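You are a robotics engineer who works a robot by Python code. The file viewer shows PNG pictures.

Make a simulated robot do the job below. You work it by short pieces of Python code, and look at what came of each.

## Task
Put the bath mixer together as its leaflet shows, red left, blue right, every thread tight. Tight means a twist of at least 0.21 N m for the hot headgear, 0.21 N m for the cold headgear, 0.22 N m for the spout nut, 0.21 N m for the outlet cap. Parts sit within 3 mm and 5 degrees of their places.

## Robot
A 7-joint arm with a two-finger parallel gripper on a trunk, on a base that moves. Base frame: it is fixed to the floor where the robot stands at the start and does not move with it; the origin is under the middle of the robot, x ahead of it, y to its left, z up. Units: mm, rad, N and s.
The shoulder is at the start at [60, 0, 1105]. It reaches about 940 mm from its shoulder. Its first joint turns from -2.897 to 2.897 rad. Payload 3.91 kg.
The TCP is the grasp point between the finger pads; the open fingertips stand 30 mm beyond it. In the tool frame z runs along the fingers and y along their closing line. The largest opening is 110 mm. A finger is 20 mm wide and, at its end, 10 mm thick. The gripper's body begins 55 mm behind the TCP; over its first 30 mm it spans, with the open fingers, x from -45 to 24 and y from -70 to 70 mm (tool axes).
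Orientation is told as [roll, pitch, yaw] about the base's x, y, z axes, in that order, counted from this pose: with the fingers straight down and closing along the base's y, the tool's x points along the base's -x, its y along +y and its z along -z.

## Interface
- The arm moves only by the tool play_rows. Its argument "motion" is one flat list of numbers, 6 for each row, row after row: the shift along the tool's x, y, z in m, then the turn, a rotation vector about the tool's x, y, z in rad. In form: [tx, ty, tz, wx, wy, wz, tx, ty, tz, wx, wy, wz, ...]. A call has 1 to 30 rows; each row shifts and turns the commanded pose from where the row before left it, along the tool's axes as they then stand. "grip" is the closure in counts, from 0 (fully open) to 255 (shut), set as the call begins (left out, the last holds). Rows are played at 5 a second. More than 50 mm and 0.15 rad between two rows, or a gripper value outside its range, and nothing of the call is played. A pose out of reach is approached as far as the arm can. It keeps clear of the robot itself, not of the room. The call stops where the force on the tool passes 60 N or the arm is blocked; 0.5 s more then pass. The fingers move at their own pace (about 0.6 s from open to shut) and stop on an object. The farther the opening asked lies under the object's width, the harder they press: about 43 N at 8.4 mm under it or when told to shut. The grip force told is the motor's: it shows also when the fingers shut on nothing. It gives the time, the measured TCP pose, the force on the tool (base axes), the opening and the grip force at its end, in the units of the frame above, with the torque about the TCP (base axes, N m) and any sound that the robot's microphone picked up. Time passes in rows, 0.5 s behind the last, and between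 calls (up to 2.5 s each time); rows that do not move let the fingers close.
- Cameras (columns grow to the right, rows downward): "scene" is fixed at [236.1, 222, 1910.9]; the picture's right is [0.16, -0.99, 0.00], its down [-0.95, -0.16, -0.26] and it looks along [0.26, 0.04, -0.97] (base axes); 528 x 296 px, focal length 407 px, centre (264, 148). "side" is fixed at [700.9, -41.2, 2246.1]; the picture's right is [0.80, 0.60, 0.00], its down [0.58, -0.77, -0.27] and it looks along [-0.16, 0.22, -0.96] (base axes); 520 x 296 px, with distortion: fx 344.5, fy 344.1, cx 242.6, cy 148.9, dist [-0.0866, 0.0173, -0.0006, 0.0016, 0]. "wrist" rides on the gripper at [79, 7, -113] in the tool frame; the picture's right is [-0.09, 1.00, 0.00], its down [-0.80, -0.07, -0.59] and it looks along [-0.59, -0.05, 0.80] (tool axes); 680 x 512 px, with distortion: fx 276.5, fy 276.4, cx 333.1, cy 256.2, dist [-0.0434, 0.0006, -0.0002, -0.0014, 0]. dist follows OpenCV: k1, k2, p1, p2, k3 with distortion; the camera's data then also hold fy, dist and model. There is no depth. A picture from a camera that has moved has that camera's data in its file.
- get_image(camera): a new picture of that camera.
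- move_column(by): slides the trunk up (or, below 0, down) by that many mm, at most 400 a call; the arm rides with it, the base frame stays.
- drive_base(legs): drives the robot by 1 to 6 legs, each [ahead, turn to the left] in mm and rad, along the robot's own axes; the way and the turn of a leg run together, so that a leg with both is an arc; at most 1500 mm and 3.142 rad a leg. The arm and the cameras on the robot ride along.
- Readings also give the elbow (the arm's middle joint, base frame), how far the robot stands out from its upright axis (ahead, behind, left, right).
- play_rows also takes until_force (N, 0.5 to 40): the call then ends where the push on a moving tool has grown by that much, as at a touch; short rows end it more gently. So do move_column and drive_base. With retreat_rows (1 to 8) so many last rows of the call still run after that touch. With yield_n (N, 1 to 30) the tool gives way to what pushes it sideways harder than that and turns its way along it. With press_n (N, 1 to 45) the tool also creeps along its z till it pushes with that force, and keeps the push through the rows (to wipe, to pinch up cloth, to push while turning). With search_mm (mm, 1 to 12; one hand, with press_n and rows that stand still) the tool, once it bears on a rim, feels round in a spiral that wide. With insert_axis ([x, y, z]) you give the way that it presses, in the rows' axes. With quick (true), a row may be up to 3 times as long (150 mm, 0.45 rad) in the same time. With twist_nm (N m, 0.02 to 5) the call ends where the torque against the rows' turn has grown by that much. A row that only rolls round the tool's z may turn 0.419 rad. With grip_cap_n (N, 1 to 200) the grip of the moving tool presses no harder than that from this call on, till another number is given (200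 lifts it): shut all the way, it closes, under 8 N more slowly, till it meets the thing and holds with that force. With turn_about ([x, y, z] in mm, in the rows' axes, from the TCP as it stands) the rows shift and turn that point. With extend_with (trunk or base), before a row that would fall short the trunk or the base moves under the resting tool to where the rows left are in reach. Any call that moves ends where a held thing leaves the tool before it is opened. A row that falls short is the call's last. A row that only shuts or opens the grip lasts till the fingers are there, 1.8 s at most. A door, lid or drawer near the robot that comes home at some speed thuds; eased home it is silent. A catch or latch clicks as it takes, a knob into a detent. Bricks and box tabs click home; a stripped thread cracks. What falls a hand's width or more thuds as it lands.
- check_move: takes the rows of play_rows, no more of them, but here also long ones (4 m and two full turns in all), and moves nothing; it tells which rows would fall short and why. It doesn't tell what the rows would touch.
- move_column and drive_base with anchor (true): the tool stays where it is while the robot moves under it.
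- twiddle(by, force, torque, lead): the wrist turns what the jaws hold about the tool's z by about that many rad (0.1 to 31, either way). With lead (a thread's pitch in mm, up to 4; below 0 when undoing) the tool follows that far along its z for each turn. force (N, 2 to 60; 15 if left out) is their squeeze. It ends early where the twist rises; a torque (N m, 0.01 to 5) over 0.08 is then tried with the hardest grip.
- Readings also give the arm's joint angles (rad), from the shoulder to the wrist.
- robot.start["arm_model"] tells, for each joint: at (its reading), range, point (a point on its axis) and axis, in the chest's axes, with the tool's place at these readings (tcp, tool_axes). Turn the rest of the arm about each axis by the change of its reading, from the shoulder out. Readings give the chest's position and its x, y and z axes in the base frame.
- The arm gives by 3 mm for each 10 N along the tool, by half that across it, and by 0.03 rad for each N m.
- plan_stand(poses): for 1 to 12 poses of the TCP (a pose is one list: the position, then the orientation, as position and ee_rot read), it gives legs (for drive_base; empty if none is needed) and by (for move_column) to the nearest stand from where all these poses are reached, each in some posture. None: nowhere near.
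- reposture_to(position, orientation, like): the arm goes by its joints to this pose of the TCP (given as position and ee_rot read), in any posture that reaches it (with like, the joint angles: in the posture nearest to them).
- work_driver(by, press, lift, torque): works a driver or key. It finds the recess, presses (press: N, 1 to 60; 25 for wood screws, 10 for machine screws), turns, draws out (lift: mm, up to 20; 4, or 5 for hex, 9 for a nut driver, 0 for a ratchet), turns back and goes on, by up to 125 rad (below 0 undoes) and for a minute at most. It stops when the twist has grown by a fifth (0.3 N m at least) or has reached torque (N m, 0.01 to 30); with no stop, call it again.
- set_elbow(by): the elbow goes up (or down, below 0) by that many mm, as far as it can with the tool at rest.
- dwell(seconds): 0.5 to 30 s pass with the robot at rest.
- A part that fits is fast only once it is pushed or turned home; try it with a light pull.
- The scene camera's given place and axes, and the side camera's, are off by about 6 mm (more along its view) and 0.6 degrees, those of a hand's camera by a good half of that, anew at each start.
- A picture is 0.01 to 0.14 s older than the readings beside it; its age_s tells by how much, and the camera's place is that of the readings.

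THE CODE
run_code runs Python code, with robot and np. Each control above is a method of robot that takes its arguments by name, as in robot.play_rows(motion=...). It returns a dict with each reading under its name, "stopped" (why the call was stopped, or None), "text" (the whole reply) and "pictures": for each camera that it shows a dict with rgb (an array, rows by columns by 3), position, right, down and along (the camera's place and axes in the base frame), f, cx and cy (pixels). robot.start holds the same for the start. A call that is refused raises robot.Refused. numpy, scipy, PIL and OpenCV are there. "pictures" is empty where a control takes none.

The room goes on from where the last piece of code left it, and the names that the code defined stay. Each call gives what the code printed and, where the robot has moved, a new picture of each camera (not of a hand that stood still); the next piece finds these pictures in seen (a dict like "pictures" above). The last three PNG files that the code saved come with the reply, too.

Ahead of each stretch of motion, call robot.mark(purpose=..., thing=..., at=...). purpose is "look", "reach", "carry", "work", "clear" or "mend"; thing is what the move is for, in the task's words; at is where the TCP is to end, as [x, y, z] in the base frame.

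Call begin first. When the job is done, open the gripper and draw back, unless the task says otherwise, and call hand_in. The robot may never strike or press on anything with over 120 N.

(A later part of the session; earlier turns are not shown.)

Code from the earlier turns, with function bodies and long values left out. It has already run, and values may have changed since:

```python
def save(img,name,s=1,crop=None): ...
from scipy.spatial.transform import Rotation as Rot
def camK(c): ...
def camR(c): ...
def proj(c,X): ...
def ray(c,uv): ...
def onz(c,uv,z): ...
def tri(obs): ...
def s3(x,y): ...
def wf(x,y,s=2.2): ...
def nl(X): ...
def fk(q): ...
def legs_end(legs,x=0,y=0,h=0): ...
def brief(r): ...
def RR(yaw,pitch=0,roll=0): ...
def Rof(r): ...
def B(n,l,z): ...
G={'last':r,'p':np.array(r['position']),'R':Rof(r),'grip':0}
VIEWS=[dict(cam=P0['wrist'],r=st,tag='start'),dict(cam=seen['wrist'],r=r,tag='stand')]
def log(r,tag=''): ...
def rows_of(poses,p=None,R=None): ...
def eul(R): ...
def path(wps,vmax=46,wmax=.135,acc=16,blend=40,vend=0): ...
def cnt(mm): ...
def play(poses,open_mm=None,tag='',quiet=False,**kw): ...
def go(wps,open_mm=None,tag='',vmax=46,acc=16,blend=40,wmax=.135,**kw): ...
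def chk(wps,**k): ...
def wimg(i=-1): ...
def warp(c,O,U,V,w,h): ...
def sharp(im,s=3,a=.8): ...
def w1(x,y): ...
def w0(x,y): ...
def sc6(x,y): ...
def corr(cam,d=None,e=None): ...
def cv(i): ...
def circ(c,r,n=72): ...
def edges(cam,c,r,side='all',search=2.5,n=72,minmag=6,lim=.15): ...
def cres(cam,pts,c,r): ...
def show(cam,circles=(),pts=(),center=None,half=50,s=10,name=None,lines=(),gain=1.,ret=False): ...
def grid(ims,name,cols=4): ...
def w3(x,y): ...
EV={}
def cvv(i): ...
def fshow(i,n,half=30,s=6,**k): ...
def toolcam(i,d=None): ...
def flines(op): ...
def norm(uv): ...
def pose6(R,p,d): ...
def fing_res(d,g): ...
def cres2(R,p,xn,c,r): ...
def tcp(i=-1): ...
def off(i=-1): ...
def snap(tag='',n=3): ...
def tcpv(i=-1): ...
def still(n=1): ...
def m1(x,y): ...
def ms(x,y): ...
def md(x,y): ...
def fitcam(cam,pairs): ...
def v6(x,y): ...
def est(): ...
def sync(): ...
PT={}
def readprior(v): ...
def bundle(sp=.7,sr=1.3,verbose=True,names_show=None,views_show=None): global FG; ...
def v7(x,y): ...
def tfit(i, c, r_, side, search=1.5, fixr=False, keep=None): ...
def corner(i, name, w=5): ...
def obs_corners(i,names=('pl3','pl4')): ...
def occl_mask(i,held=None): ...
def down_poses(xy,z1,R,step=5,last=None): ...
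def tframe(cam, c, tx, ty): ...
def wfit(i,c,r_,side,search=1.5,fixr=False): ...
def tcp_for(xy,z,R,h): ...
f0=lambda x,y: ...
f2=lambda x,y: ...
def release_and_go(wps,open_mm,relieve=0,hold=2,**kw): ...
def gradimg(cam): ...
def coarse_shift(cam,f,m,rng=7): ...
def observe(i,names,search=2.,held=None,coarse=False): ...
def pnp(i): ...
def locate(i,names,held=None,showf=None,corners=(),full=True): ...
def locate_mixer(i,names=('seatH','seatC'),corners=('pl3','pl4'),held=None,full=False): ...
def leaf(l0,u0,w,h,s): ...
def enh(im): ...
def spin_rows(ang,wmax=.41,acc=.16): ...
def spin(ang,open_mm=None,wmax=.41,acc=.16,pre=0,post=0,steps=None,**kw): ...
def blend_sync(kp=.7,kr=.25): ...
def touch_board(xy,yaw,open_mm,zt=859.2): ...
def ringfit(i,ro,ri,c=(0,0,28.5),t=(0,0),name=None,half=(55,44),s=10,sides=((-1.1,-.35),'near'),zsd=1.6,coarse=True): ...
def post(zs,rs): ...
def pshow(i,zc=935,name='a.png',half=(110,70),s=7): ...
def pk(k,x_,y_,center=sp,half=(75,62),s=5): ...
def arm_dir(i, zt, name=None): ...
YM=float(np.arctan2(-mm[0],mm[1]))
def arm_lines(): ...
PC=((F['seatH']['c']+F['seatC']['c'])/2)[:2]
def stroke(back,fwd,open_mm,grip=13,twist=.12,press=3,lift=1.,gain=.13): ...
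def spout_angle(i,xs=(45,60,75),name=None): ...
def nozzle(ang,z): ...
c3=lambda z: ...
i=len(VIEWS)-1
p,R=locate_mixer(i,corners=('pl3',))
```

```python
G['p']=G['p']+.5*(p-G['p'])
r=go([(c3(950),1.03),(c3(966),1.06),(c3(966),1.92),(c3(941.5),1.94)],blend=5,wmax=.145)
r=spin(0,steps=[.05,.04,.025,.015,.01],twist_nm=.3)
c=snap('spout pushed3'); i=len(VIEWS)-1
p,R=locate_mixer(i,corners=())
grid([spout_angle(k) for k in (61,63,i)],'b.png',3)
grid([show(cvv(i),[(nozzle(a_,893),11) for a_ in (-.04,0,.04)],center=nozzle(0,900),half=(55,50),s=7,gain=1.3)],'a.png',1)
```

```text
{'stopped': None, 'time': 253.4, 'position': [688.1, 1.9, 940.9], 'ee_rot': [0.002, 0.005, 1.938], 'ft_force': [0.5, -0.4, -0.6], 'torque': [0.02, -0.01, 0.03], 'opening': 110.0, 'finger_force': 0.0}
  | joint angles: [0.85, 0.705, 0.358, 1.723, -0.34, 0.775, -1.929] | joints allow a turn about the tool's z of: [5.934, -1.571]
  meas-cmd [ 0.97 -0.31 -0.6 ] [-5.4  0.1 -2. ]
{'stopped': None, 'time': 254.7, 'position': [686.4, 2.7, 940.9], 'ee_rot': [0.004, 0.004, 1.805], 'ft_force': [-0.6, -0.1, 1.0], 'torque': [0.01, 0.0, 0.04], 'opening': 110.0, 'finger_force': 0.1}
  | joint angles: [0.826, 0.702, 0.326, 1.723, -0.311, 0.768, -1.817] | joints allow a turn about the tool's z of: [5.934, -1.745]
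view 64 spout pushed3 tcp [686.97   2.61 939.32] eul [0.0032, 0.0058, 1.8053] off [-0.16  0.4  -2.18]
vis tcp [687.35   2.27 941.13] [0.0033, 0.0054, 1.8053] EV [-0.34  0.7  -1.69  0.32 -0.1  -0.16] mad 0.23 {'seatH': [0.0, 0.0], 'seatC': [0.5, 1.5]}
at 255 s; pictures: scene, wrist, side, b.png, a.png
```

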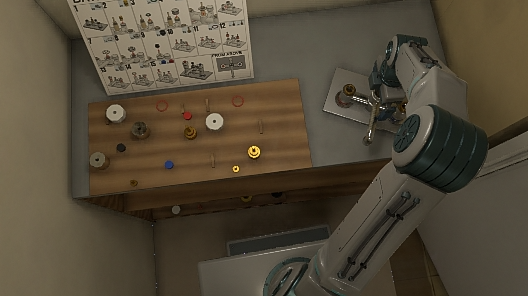

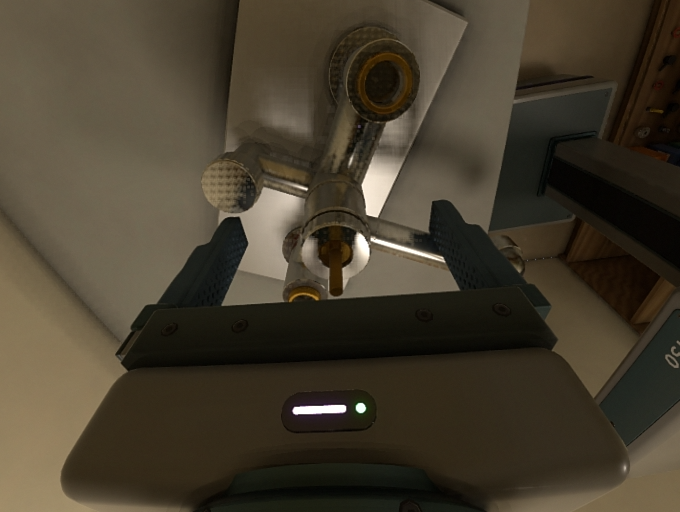

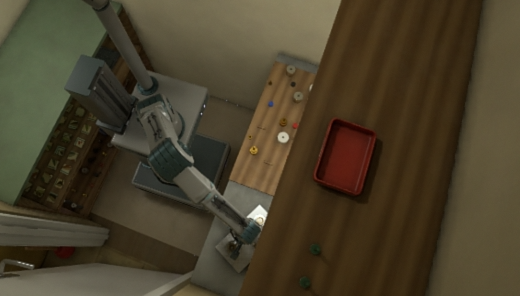

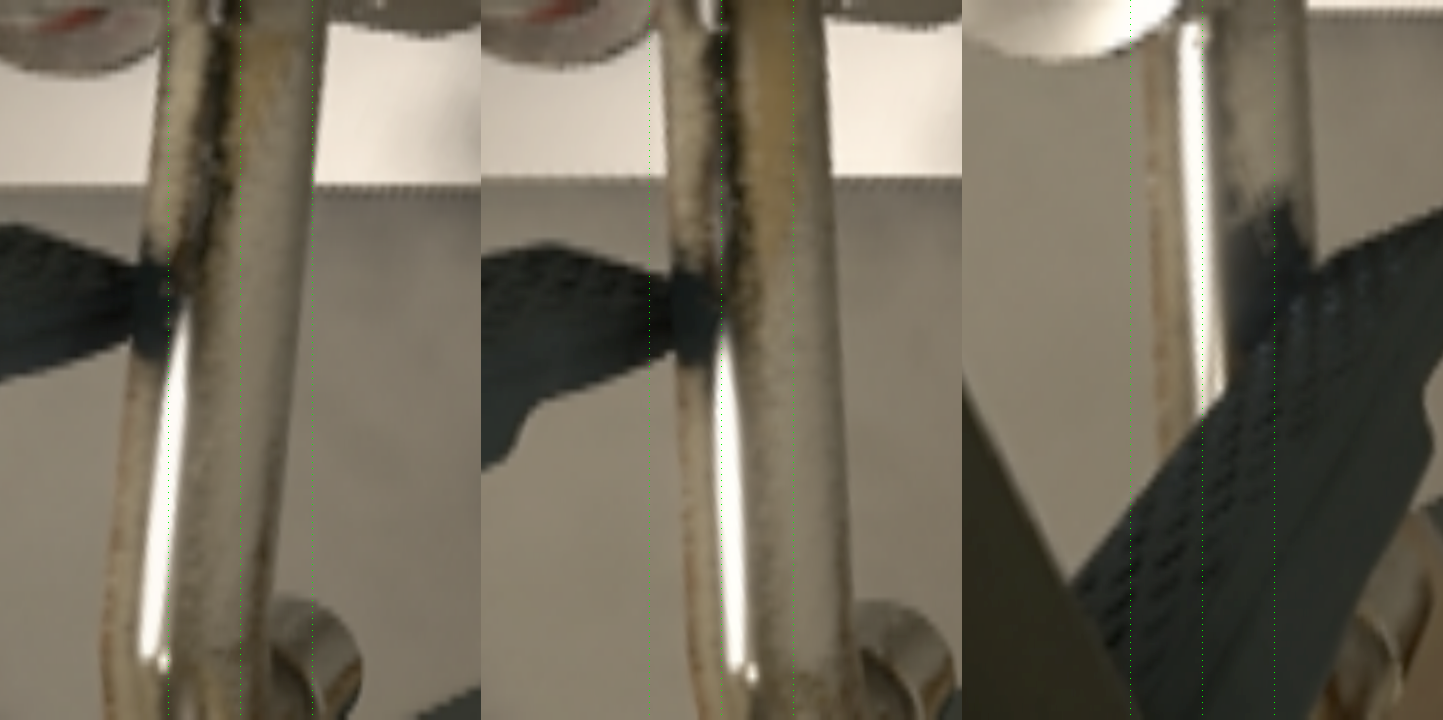

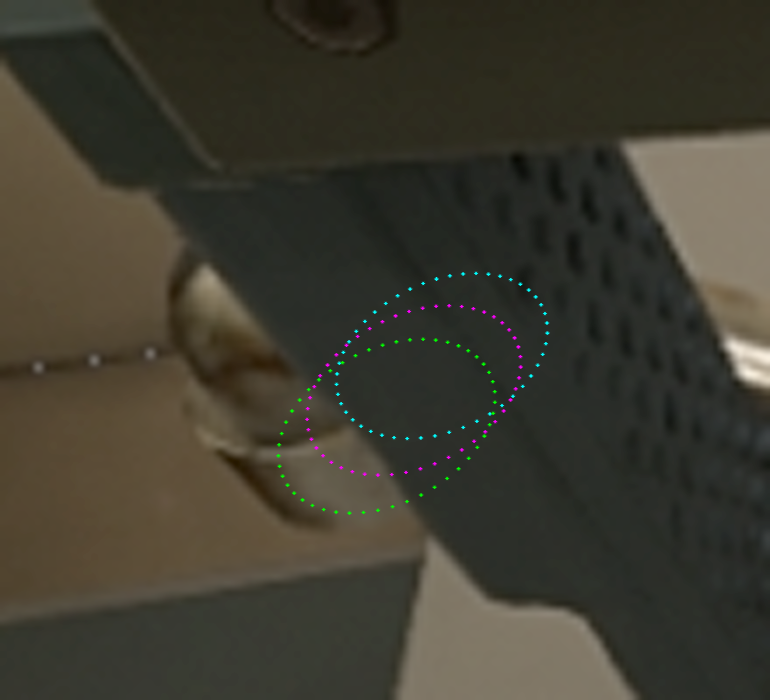

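```python
r=spin(0,steps=[.012,.009,.005])
c=snap('spout pushed4'); i=len(VIEWS)-1
p,R=locate_mixer(i,corners=())
grid([spout_angle(k) for k in (63,64,i)],'b.png',3)
grid([show(cvv(i),[(nozzle(a_,893),11) for a_ in (-.04,0,.04)],center=nozzle(0,900),half=(55,50),s=7,gain=1.3)],'a.png',1)
```

```text
{'stopped': None, 'time': 255.5, 'position': [686.3, 2.6, 940.7], 'ee_rot': [0.004, 0.005, 1.775], 'ft_force': [0.2, -0.6, 0.1], 'torque': [-0.02, -0.01, 0.05], 'opening': 110.0, 'finger_force': 0.1}
  | joint angles: [0.82, 0.7, 0.318, 1.723, -0.304, 0.768, -1.792] | joints allow a turn about the tool's z of: [5.76, -1.745]
view 65 spout pushed4 tcp [687.08   3.18 939.84] eul [0.0046, 0.0042, 1.7745] off [-0.05  0.97 -1.66]
vis tcp [687.3    2.02 940.93] [0.0043, 0.0049, 1.7747] EV [-0.06 -0.2  -1.58 -0.72  0.13  0.36] mad 0.2 {'seatH': [0.0, 0.0], 'seatC': [0.0, 2.5]}
at 255 s; pictures: scene, wrist, side, b.png, a.png
```

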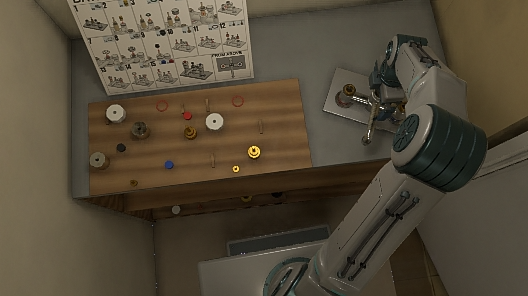

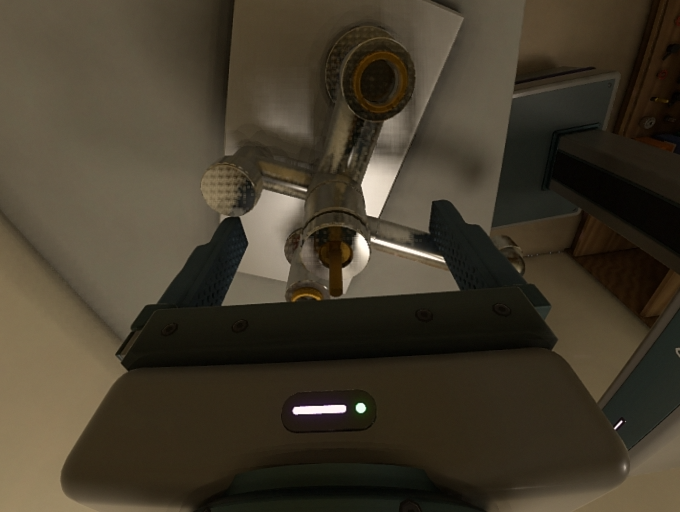

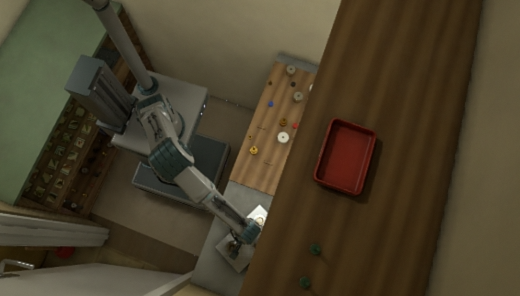

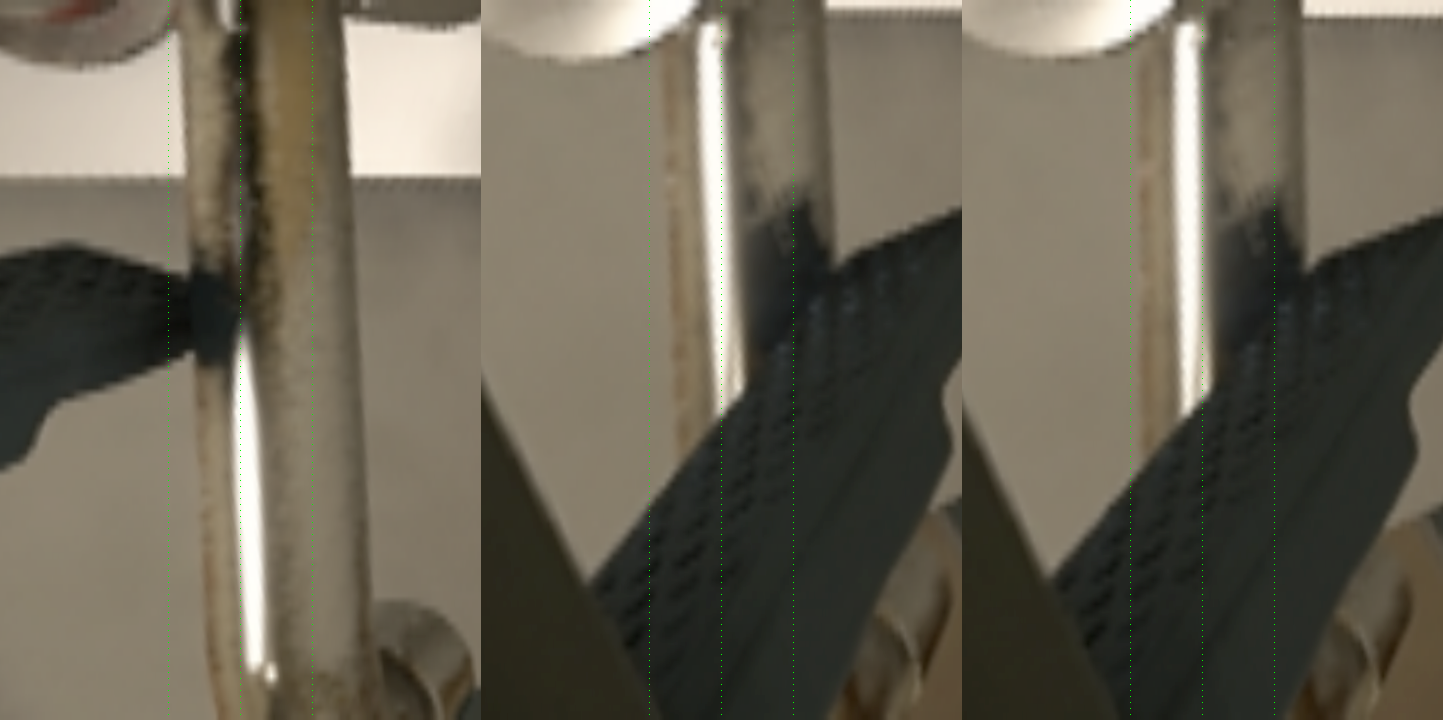

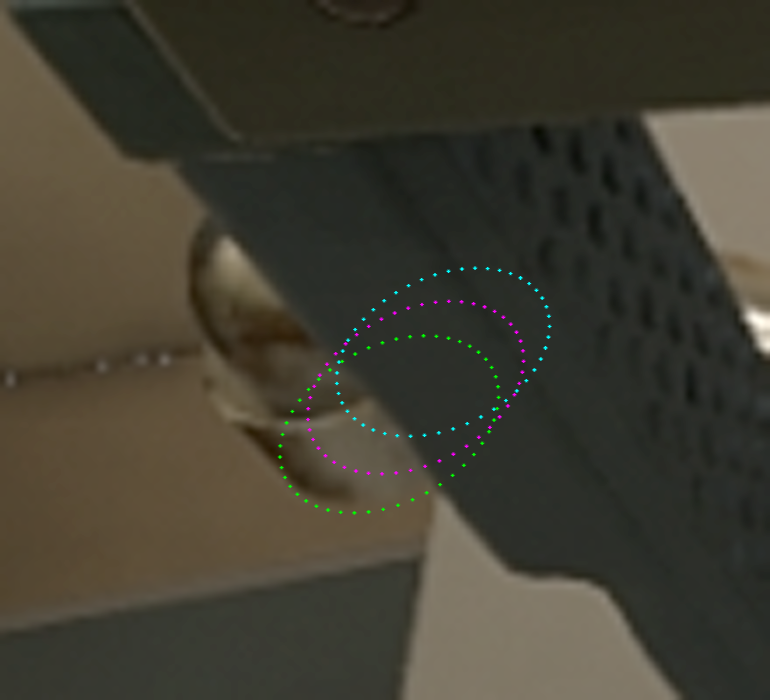

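```python
G['p']=G['p']+.5*(p-G['p']); G['R']=Rot.from_rotvec(.5*Rot.from_matrix(R@G['R'].T).as_rotvec()).as_matrix()@G['R']
robot.mark(purpose='work',thing='screw the spout nut tight',at=[687.2,2.2,964.5])
r=go([(c3(946),1.87),(c3(964.5),1.92)],blend=4)
r=play(still(1),open_mm=0,grip_cap_n=24)
r=spin(2.0,twist_nm=.12,wmax=.3,acc=.12)
c=snap('nut re'); i=len(VIEWS)-1
p,R=locate_mixer(i,corners=('pl1','pl2'),held=(19,21,34))
grid([spout_angle(k) for k in (59,i)],'b.png',2)
```

```text
{'stopped': None, 'time': 256.7, 'position': [688.0, 1.7, 964.0], 'ee_rot': [0.001, -0.001, 1.921], 'ft_force': [-0.6, -0.2, 0.6], 'torque': [0.01, -0.01, -0.01], 'opening': 110.0, 'finger_force': 0.2}
  | joint angles: [0.86, 0.67, 0.374, 1.71, -0.314, 0.822, -1.932] | joints allow a turn about the tool's z of: [5.934, -1.571]
  meas-cmd [ 0.87 -0.51 -0.5 ] [0.6 1.3 1. ]
{'stopped': None, 'time': 260.2, 'position': [686.9, 0.9, 964.6], 'ee_rot': [0.002, -0.002, 1.921], 'ft_force': [0.8, 0.1, -0.2], 'torque': [-0.01, 0.02, -0.01], 'opening': 34.2, 'finger_force': 20.6}
  | mean force: [0.02, 0.0, -0.02] | joint angles: [0.86, 0.67, 0.374, 1.71, -0.314, 0.824, -1.934] | joints allow a turn about the tool's z of: [5.934, -1.571]
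  meas-cmd [-0.23 -1.31  0.1 ] [1.2 2.6 1. ]
{'stopped': 'stopped in row 9: the torque grew by the amount asked; the commanded pose is now the measured one', 'time': 263.1, 'position': [688.4, 2.8, 963.8], 'ee_rot': [0.001, 0.001, 0.241], 'ft_force': [-1.6, 1.1, -0.2], 'torque': [-0.08, -0.07, -0.05], 'opening': 33.1, 'finger_force': 22.0}
  | joint angles: [0.564, 0.639, -0.038, 1.712, 0.035, 0.792, -0.525] | joints allow a turn about the tool's z of: [4.363, -3.316] | stopped in row 9: the torque grew by the amount asked; the commanded pose is now the measured one
view 66 nut re tcp [688.3   1.3 962.1] eul [0.0002, -0.0013, 0.2409] off [ 1.18 -0.91 -2.4 ]
vis tcp [687.99   2.28 963.17] [0.0009, -0.0, 0.2408] EV [ 0.96  0.7  -0.95 -1.37 -0.38 -0.43] mad 0.19 {'seatH': [-1.0, -0.5], 'seatC': [0.0, 0.0]}
at 263 s; pictures: scene, wrist, side, b.png
```

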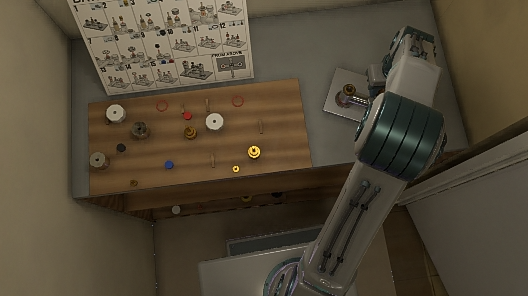

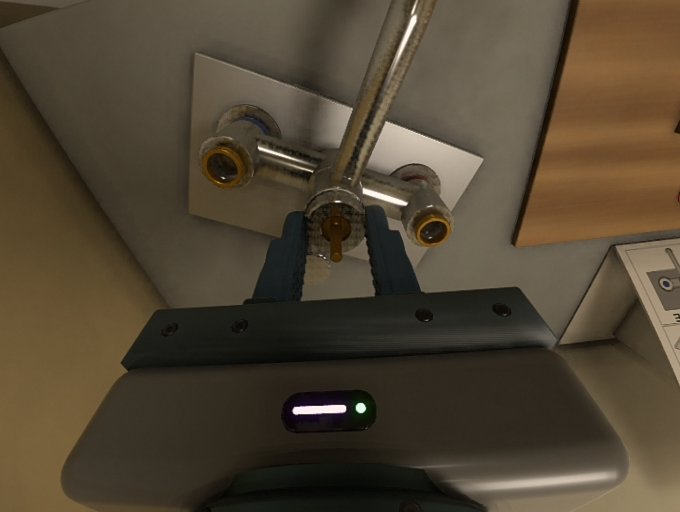

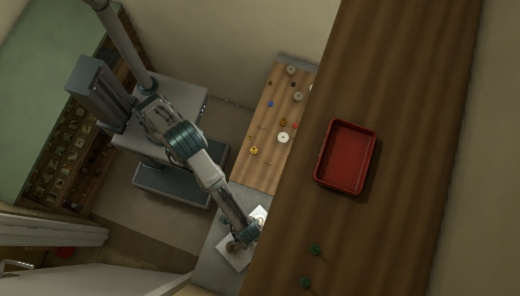

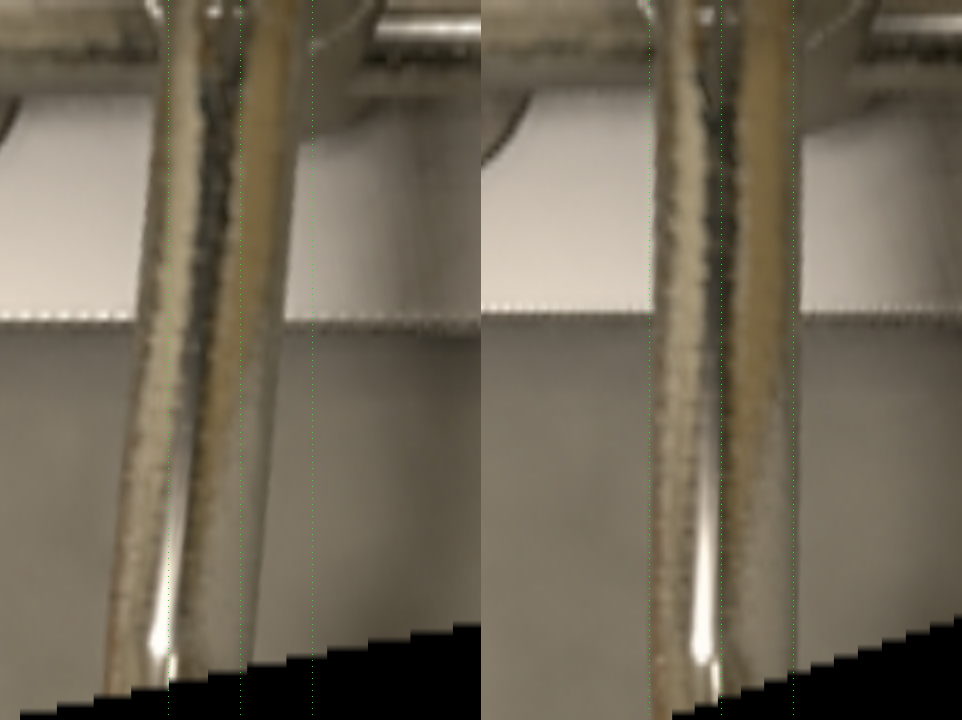

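```python
G['p']=p.copy(); G['R']=R.copy()
y0=G['last']['ee_rot'][2]
r=spin(0,steps=[.07]*6+[.04]*18,twist_nm=.33)
print('turned',y0-r['ee_rot'][2])
c=snap('nut tight'); i=len(VIEWS)-1
p,R=locate_mixer(i,corners=('pl1','pl2'),held=(19,21,34))
grid([spout_angle(k) for k in (66,i)],'b.png',2)
```

```text
{'stopped': 'stopped in row 15: the torque grew by the amount asked; the commanded pose is now the measured one', 'time': 268.6, 'position': [688.4, 2.4, 963.7], 'ee_rot': [-0.001, -0.001, -0.481], 'ft_force': [0.5, 0.5, 0.3], 'torque': [-0.07, 0.03, -0.06], 'opening': 33.1, 'finger_force': 21.9}
  | joint angles: [0.433, 0.649, -0.218, 1.712, 0.183, 0.798, 0.082] | joints allow a turn about the tool's z of: [3.491, -4.014] | stopped in row 15: the torque grew by the amount asked; the commanded pose is now the measured one
turned 0.722
view 67 nut tight tcp [687.19   1.88 962.01] eul [-0.0003, -0.0001, -0.4826] off [-0.8  -0.4  -1.17]
vis tcp [688.03   1.73 963.3 ] [-0.0007, -0.0014, -0.4821] EV [ 0.31  1.22 -0.57  1.29 -0.08  0.56] mad 0.18 {'seatH': [0.0, -1.5], 'seatC': [0.5, -1.5]}
at 269 s; pictures: scene, wrist, side, b.png
```

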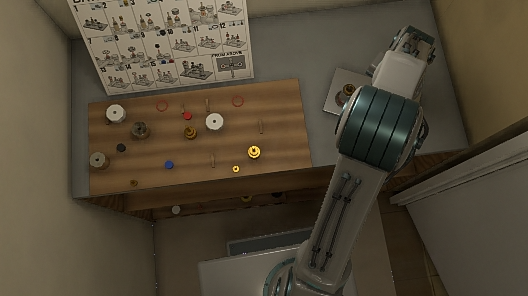

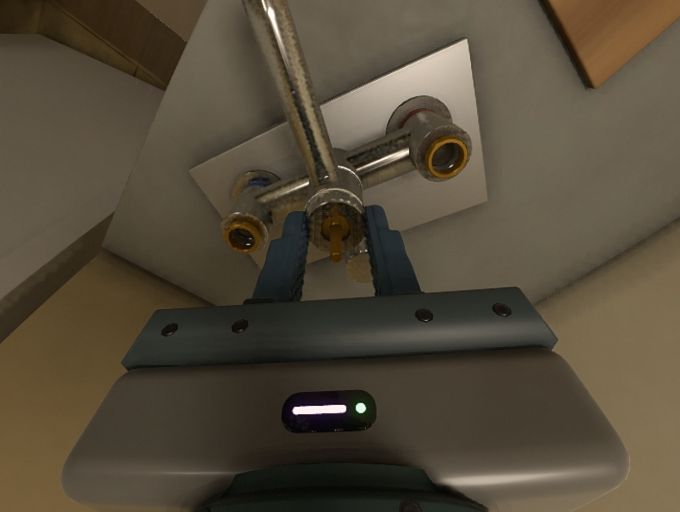

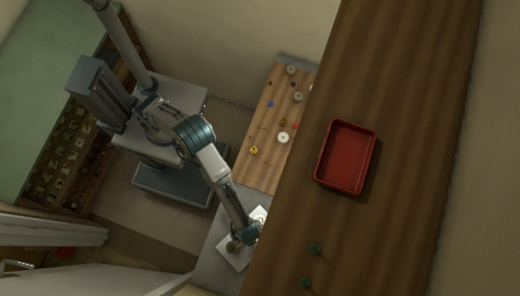

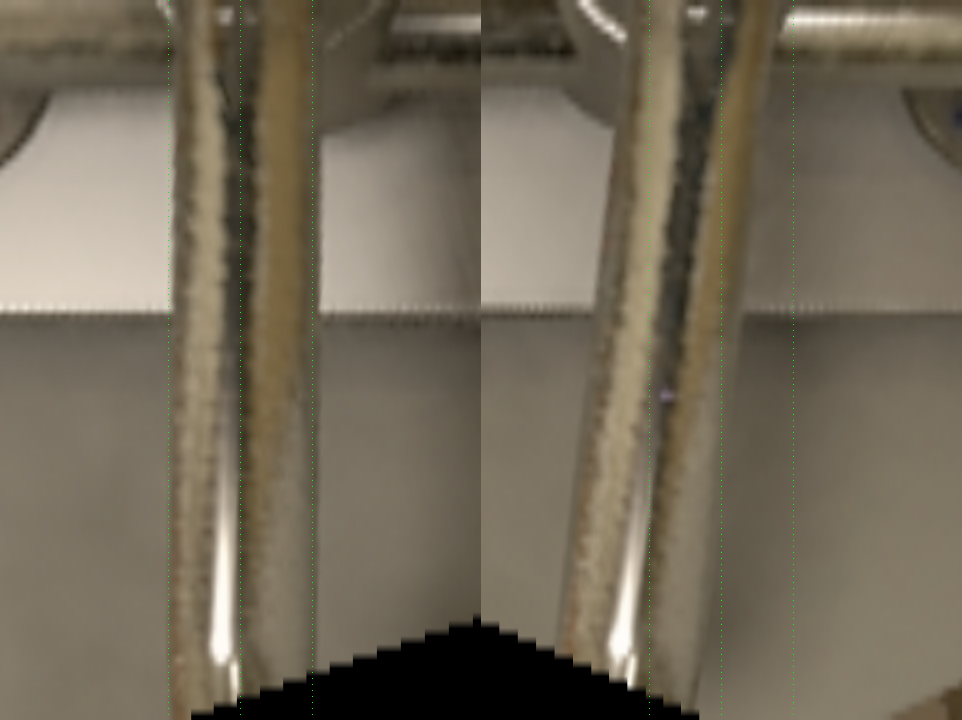

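```python
print(len(VIEWS), G['p'], eul(G['R']))
print({k:G['last'][k] for k in G['last'] if k not in('pictures','text')})
```

```text
68 [687.99   2.28 963.17] [ 0.   0.  -0.9]
{'stopped': 'stopped in row 15: the torque grew by the amount asked; the commanded pose is now the measured one', 'time': 268.6, 'position': [688.4, 2.4, 963.7], 'ee_rot': [-0.001, -0.001, -0.481], 'ft_force': [0.5, 0.5, 0.3], 'torque': [-0.07, 0.03, -0.06], 'opening': 33.1, 'finger_force': 21.9, 'joint angles': [0.433, 0.649, -0.218, 1.712, 0.183, 0.798, 0.082], 'elbow': [428.6, 103.6, 1386.3], "joints allow a turn about the tool's z of": [3.491, -4.014], 'trunk travel left (down, up)': [-551.0, 59.0], 'robot x, y, heading': [118.7, 114.4, 0.332], 'stands out': [562.0, 257.0, 258.0, 356.0], 'chest position': [117.2, 117.2, 1105.4], 'chest axes': [[0.9448, 0.3275, 0.0], [-0.3275, 0.9448, 0.0], [0.0, 0.0, 1.0]], 'stopped in row 15': 'the torque grew by the amount asked; the commanded pose is now the measured one'}
at 269 s; pictures: none, as the robot has not moved
```

```python
p,R=tcpv(67); G['p']=p.copy(); G['R']=R.copy()
robot.mark(purpose='mend',thing='spout nut (slacken it to set the spout straight)',at=[688,2,964])
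r=spin(-2.32,wmax=.3,acc=.1)
snap('nut slack')
i=len(VIEWS)-1
A=spout_angle(i); 
from PIL import Image
Image.fromarray(A).save('/tmp/sa.png'); Image.fromarray(VIEWS[i]['cam']['rgb'] if 'cam' in VIEWS[i] else cvv(i)['rgb']).save('/tmp/w.png')
```

```text
{'stopped': None, 'time': 271.0, 'position': [686.8, 1.9, 963.9], 'ee_rot': [0.001, 0.001, 1.844], 'ft_force': [-3.7, 2.9, 0.1], 'torque': [0.0, -0.04, -0.07], 'opening': 33.1, 'finger_force': 22.3}
  | joint angles: [0.848, 0.667, 0.356, 1.712, -0.298, 0.817, -1.866] | joints allow a turn about the tool's z of: [5.934, -1.745]
view 68 nut slack tcp [687.97   4.06 963.58] eul [-0.0016, 0.0004, 1.8435] off [-0.06  2.33  0.28]
at 271 s; pictures: scene, wrist, side, sa.png, w.png
```

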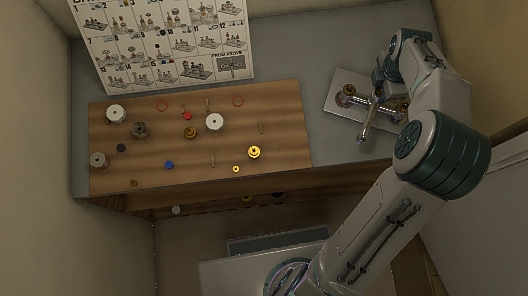

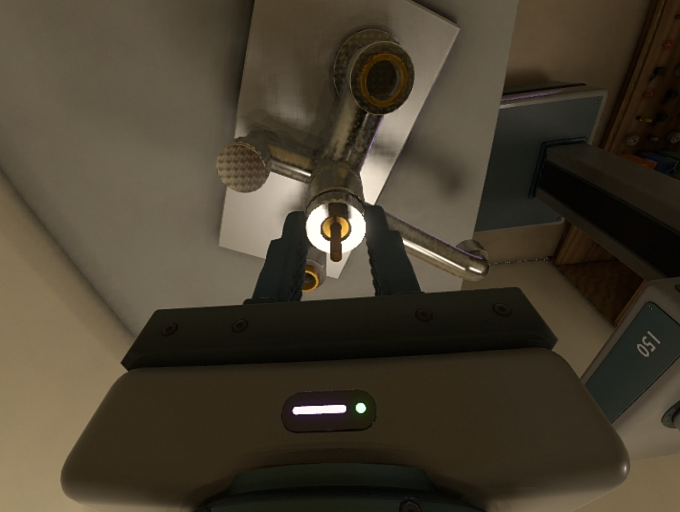

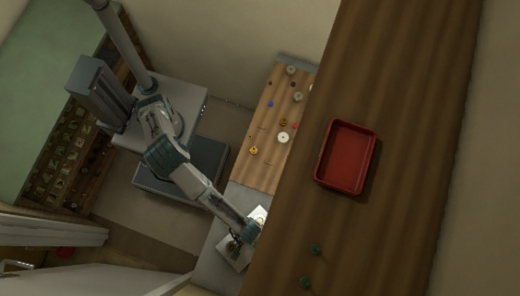

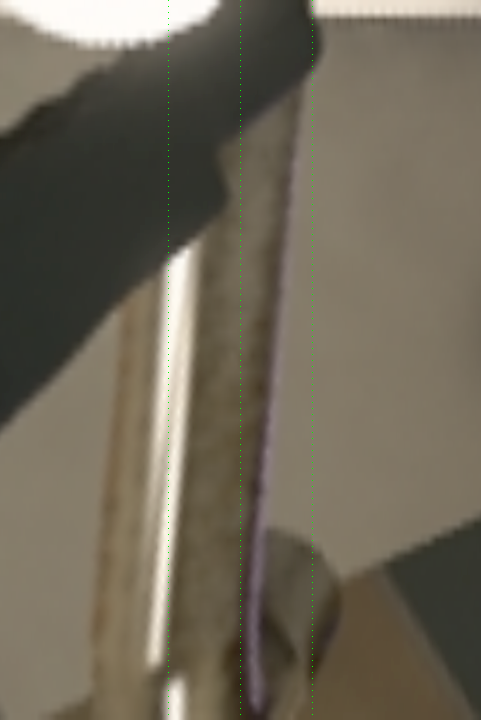

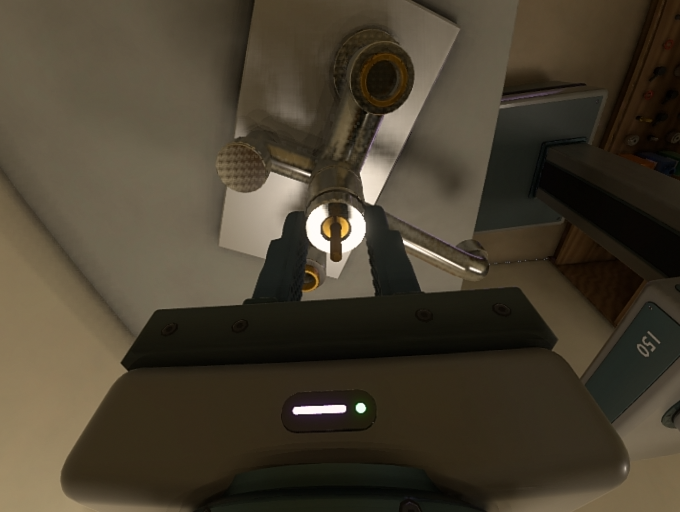

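```python
robot.mark(purpose='mend',thing='spout (swivel it, with allowance for the drag of the nut)',at=[687,2,941.5])
Pc=G['p'].copy()+[-.4,0,0]
r=release_and_go([(np.r_[Pc[:2],963.5],0.86),(np.r_[Pc[:2],941.5],0.86)],110,hold=1,blend=6,wmax=.145)
snap('beside spout')
ps=[(G['p'].copy(),RR(y)) for y in (0.92,0.96,1.0,1.035,1.07,1.10,1.125,1.145,1.16)]
r=play(ps,twist_nm=.25)
snap('swivelled')
i=len(VIEWS)-1
Image.fromarray(spout_angle(i)).save('/tmp/sa.png')
```

```text
{'stopped': None, 'time': 274.4, 'position': [687.9, 3.1, 942.0], 'ee_rot': [-0.001, -0.004, 0.862], 'ft_force': [-0.2, 0.1, -0.5], 'torque': [0.01, 0.01, -0.01], 'opening': 110.2, 'finger_force': 0.0}
  | joint angles: [0.67, 0.675, 0.11, 1.726, -0.099, 0.742, -1.038] | joints allow a turn about the tool's z of: [4.887, -2.618]
  meas-cmd [0.27 1.37 0.5 ] [ 2.4 -3.4  2. ]
view 69 beside spout tcp [687.44   3.55 940.98] eul [-0.0026, -0.0033, 0.8606] off [-0.19  1.83 -0.52]
{'stopped': None, 'time': 276.7, 'position': [687.0, 0.8, 941.9], 'ee_rot': [-0.001, -0.005, 1.158], 'ft_force': [-0.1, 0.2, 0.1], 'torque': [-0.01, -0.01, -0.03], 'opening': 110.2, 'finger_force': 0.0}
  | joint angles: [0.73, 0.681, 0.187, 1.724, -0.166, 0.75, -1.288] | joints allow a turn about the tool's z of: [5.236, -2.443]
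  meas-cmd [-0.63 -0.93  0.4 ] [ 4.2 -2.9 -2. ]
view 70 swivelled tcp [686.79   1.62 941.85] eul [-0.0014, -0.0031, 1.1585] off [-0.84 -0.11  0.35]
at 277 s; pictures: scene, wrist, side, sa.png
```

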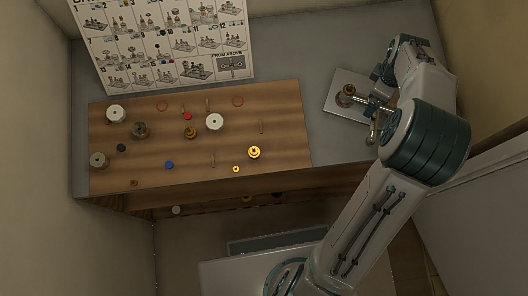

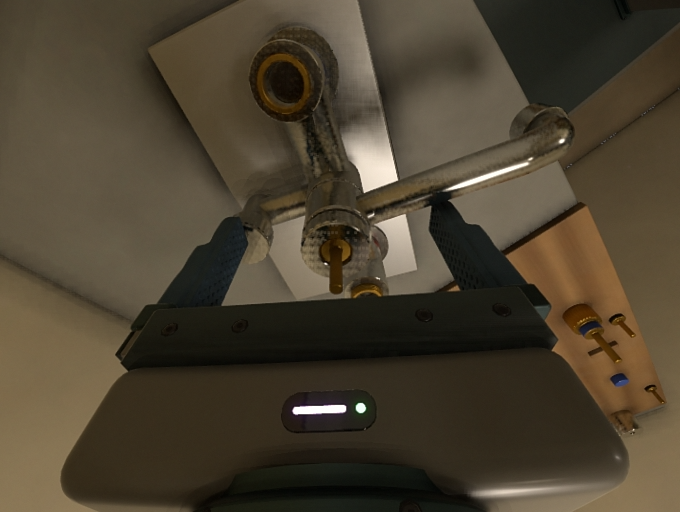

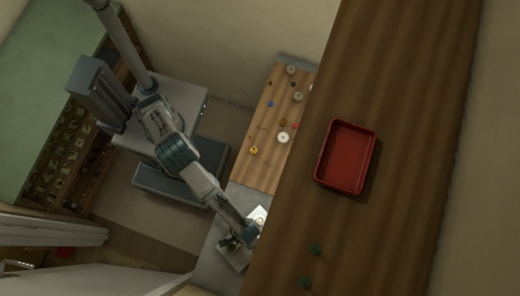

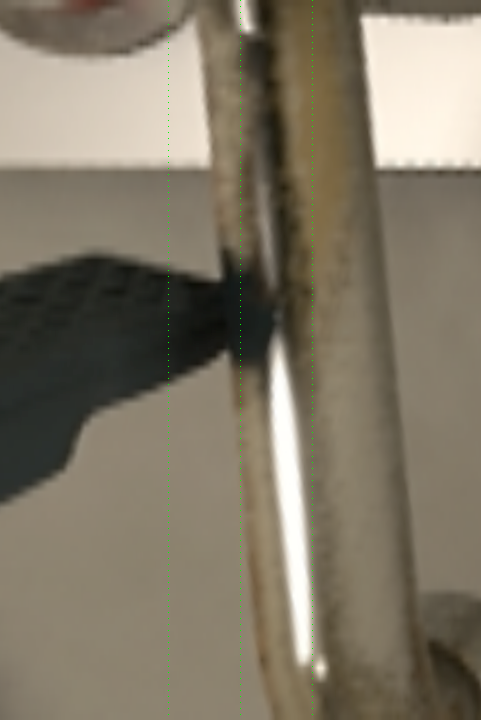

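```python
p,R=locate_mixer(70,names=('seatC',),corners=('pl1','pl2') if False else ())
print(p,eul(R))
for k in ['pl1','pl2','pl3','pl4']: print(k,PT[k], proj(cvv(70),np.array(PT[k])[None]))
```

```text
vis tcp [687.14   2.13 943.07] [-0.0014, -0.0042, 1.1584] EV [-0.06  1.07 -0.61  1.08 -0.02 -0.09] mad 0.26 {'seatC': [0.0, -2.5]}
[687.14   2.13 943.07] [-0.   -0.    1.16]
pl1 [659.49 131.52 832.82] [[417.25 268.23]]
pl2 [ 617.88 -111.5   832.84] [[345.65 -48.67]]
pl3 [ 754.19 -135.04  832.8 ] [[147.96  48.7 ]]
pl4 [794.67 109.02 832.84] [[297.07 298.82]]
at 277 s; pictures: none, as the robot has not moved
```

```python
cam=cvv(70)
a=show(cam,[(nozzle(an,893),11) for an in (0.06,0.11,0.16)],center=nozzle(.1,900),half=50,s=8,gain=1.3)
Image.fromarray(a).save('/tmp/nz.png')
Image.fromarray(spout_angle(70)).save('/tmp/sa.png')
```

```text
at 277 s; pictures: nz.png, sa.png
```

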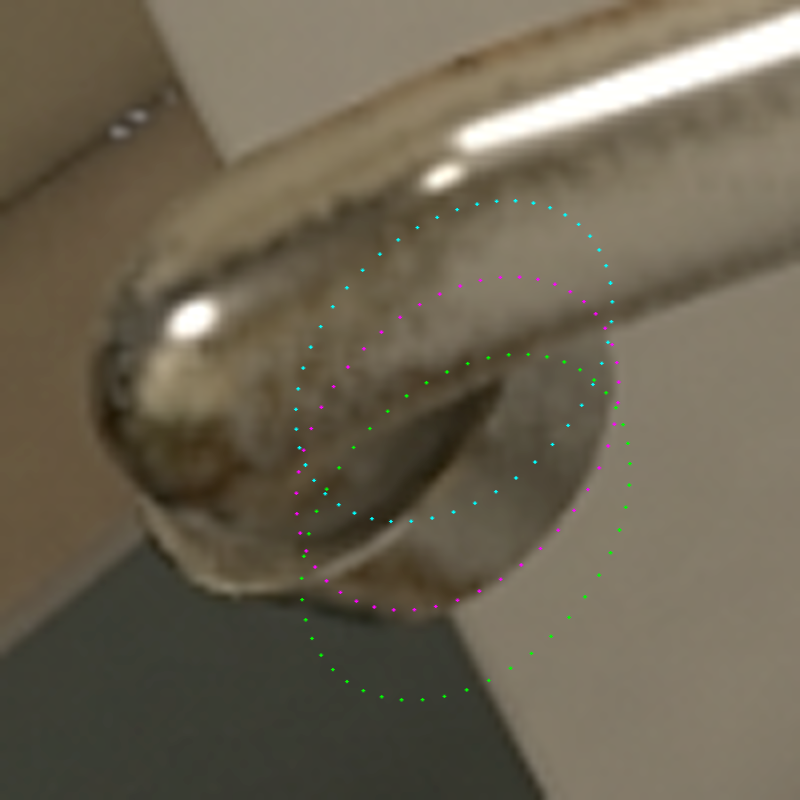

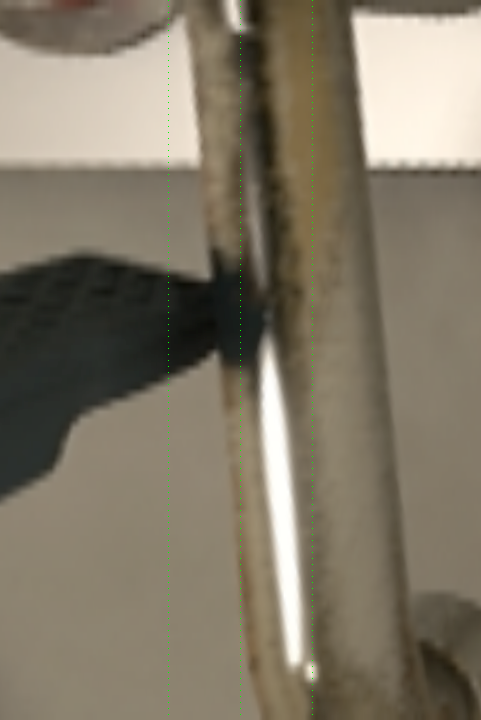

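```python
robot.mark(purpose='work',thing='spout nut (tighten)',at=[687,2,964])
Pc=G['p'].copy()
ps=[(Pc+[0,0,1],RR(1.10)),(Pc+[0,0,9],RR(1.07)),(Pc+[0,0,18],RR(1.07)),(Pc+[0,0,21.8],RR(1.07))]
r=play(ps)
r=robot.play_rows(motion=[0.]*6,grip=255,grip_cap_n=24); log(r); brief(r)
r=spin(0,steps=[.12,.25,.3,.3,.25,.18,.12,.08]+[.06]*20,twist_nm=.32)
snap('nut tight')
i=len(VIEWS)-1
Image.fromarray(spout_angle(i)).save('/tmp/sa.png')
```

```text
{'stopped': None, 'time': 277.8, 'position': [686.3, 2.1, 962.8], 'ee_rot': [-0.001, -0.003, 1.072], 'ft_force': [0.0, 0.2, -0.4], 'torque': [0.01, -0.01, -0.02], 'opening': 110.2, 'finger_force': 0.1}
  | joint angles: [0.717, 0.641, 0.171, 1.719, -0.14, 0.791, -1.222] | joints allow a turn about the tool's z of: [5.061, -2.443]
  meas-cmd [-1.33  0.37 -0.5 ] [ 2.2 -2.3  2. ]
{'stopped': None, 'time': 281.4, 'position': [686.7, 2.1, 964.4], 'ee_rot': [0.0, -0.003, 1.072], 'ft_force': [0.1, 0.6, 0.9], 'torque': [0.01, 0.09, 0.05], 'opening': 34.0, 'finger_force': 21.0}
  | mean force: [-0.08, 0.15, -0.03] | joint angles: [0.717, 0.644, 0.171, 1.714, -0.14, 0.794, -1.222] | joints allow a turn about the tool's z of: [5.061, -2.443]
{'stopped': 'stopped in row 26: the torque grew by the amount asked; the commanded pose is now the measured one', 'time': 290.5, 'position': [687.0, 2.2, 964.4], 'ee_rot': [-0.001, -0.004, -1.519], 'ft_force': [-0.8, -0.2, 0.6], 'torque': [-0.05, -0.12, -0.09], 'opening': 33.1, 'finger_force': 22.0}
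  | joint angles: [0.253, 0.689, -0.468, 1.712, 0.391, 0.836, 0.956] | joints allow a turn about the tool's z of: [2.618, -5.061] | stopped in row 26: the torque grew by the amount asked; the commanded pose is now the measured one
view 71 nut tight tcp [685.79   2.35 961.68] eul [-0.003, -0.0032, -1.5201] off [-1.84  0.62 -1.62]
at 291 s; pictures: scene, wrist, side, sa.png
```

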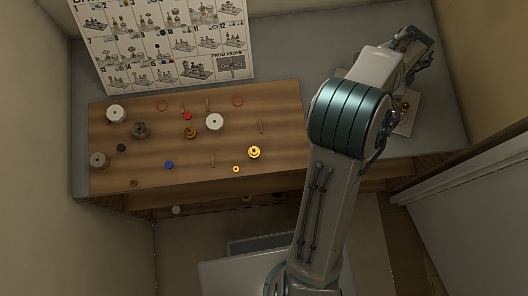

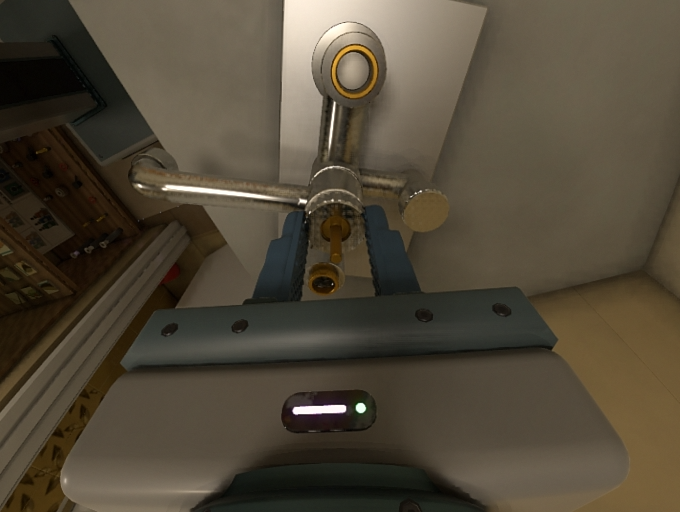

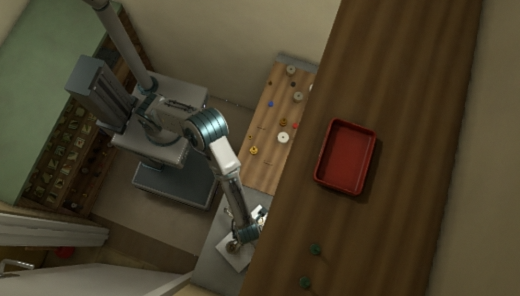

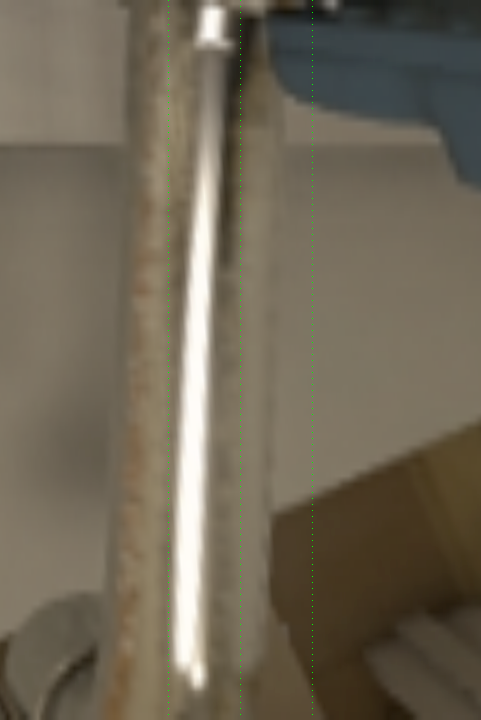

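```python
p,R=locate_mixer(71,names=('seatH',),corners=('pl4',))
cam=cvv(71)
a=show(cam,[(nozzle(an,893),11) for an in (-0.07,-0.035,0.)],center=nozzle(-.03,900),half=50,s=8,gain=1.3)
Image.fromarray(a).save('/tmp/nz.png')
Image.fromarray(spout_angle(71)).save('/tmp/sa.png')
print(G['last']['text'])
```

```text
no corner 71 pl4
vis tcp [687.04   1.69 963.24] [-0.0019, -0.0039, -1.5198] EV [ 1.12  1.35 -0.89  0.55 -1.12 -0.42] mad 0.08 {'seatH': [-1.5, -1.5]}
time: 290.5
position: [687.0, 2.2, 964.4]
ee_rot: [-0.001, -0.004, -1.519]
ft_force: [-0.8, -0.2, 0.6]
torque: [-0.05, -0.12, -0.09]
opening: 33.1
finger_force: 22.0
joint angles: [0.253, 0.689, -0.468, 1.712, 0.391, 0.836, 0.956]
elbow: [441.0, 144.6, 1380.5]
joints allow a turn about the tool's z of: [2.618, -5.061]
trunk travel left (down, up): [-551.0, 59.0]
robot x, y, heading: [118.6, 114.4, 0.332]
stands out: [562.0, 257.0, 258.0, 356.0]
chest position: [117.2, 117.3, 1105.4]
chest axes: [[0.9449, 0.3275, 0.0], [-0.3275, 0.9449, 0.0], [0.0, 0.0, 1.0]]
stopped in row 26: the torque grew by the amount asked; the commanded pose is now the measured one
at 291 s; pictures: nz.png, sa.png
```

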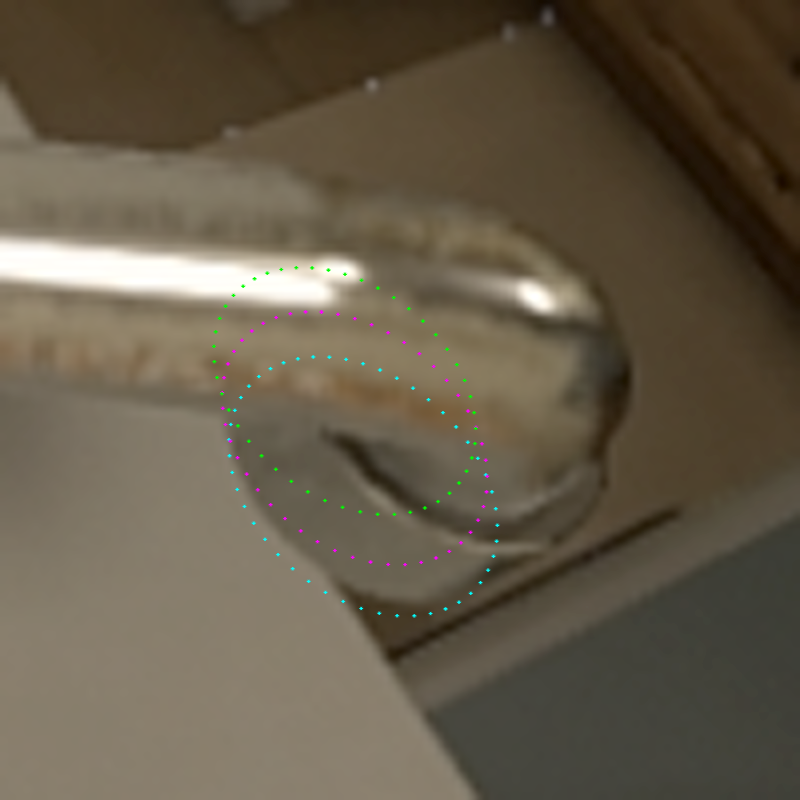

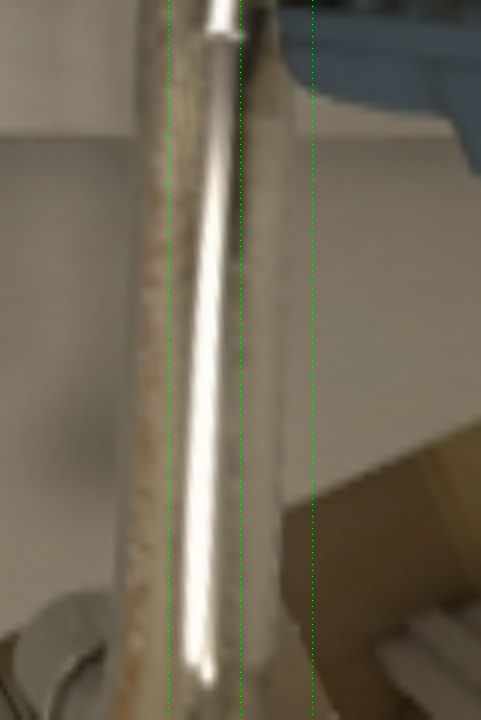

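```python
for i in range(44,len(VIEWS)):
    p,R=tcpv(i); print(i,VIEWS[i].get('tag'),VIEWS[i]['r']['time'],p,round(eul(R)[2],3),i in EV)
```

```text
44 spout done 169.6 [ 688.02    3.38 1008.16] -0.169 True
45 wA hover 173.6 [439.73 587.71 886.42] 0.293 True
46 wA touch 175.9 [443.33 589.14 859.42] 0.301 True
47 wA shut 177.1 [444.52 589.37 858.56] 0.299 False
48 wA over 181.6 [684.19   4.06 976.76] -0.163 True
49 wA shoulder 182.6 [683.31   2.21 961.8 ] -0.163 True
50 wA down 184.1 [683.04   2.32 958.35] -0.163 True
51 wA done 185.7 [ 686.16    2.96 1011.57] -0.163 True
52 nut hover 189.9 [563.3  347.5  894.57] 1.869 True
53 nut shut 192.4 [565.81 349.03 863.02] 1.868 True
54 nut over 195.7 [686.67   1.33 978.88] 2.697 True
55 nut down 197.9 [687.06   2.14 968.01] 2.697 True
56 nut s1 202.0 [686.79   2.01 966.5 ] 3.082 True
57 nut s3 220.2 [687.4    2.   962.18] 3.079 True
58 nut s4 229.2 [686.9    2.13 961.35] 3.08 True
59 nut s5 235.2 [688.02   2.15 964.57] 0.113 True
60 spout finger 238.1 [688.4    2.03 940.58] 0.893 True
61 spout pushed 239.6 [688.57   5.48 941.33] 1.047 True
62 nut slack 246.8 [687.5    2.33 966.97] 0.901 True
63 spout pushed2 250.9 [687.14   1.77 942.2 ] 1.103 True
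64 spout pushed3 254.7 [687.35   2.27 941.13] 1.805 True
65 spout pushed4 255.5 [687.3    2.02 940.93] 1.775 True
66 nut re 263.1 [687.99   2.28 963.17] 0.241 True
67 nut tight 268.6 [688.03   1.73 963.3 ] -0.482 True
68 nut slack 271.0 [687.97   4.06 963.58] 1.843 False
69 beside spout 274.4 [687.44   3.55 940.98] 0.861 False
70 swivelled 276.7 [687.14   2.13 943.07] 1.158 True
71 nut tight 290.5 [687.04   1.69 963.24] -1.52 True
at 291 s; pictures: none, as the robot has not moved
```

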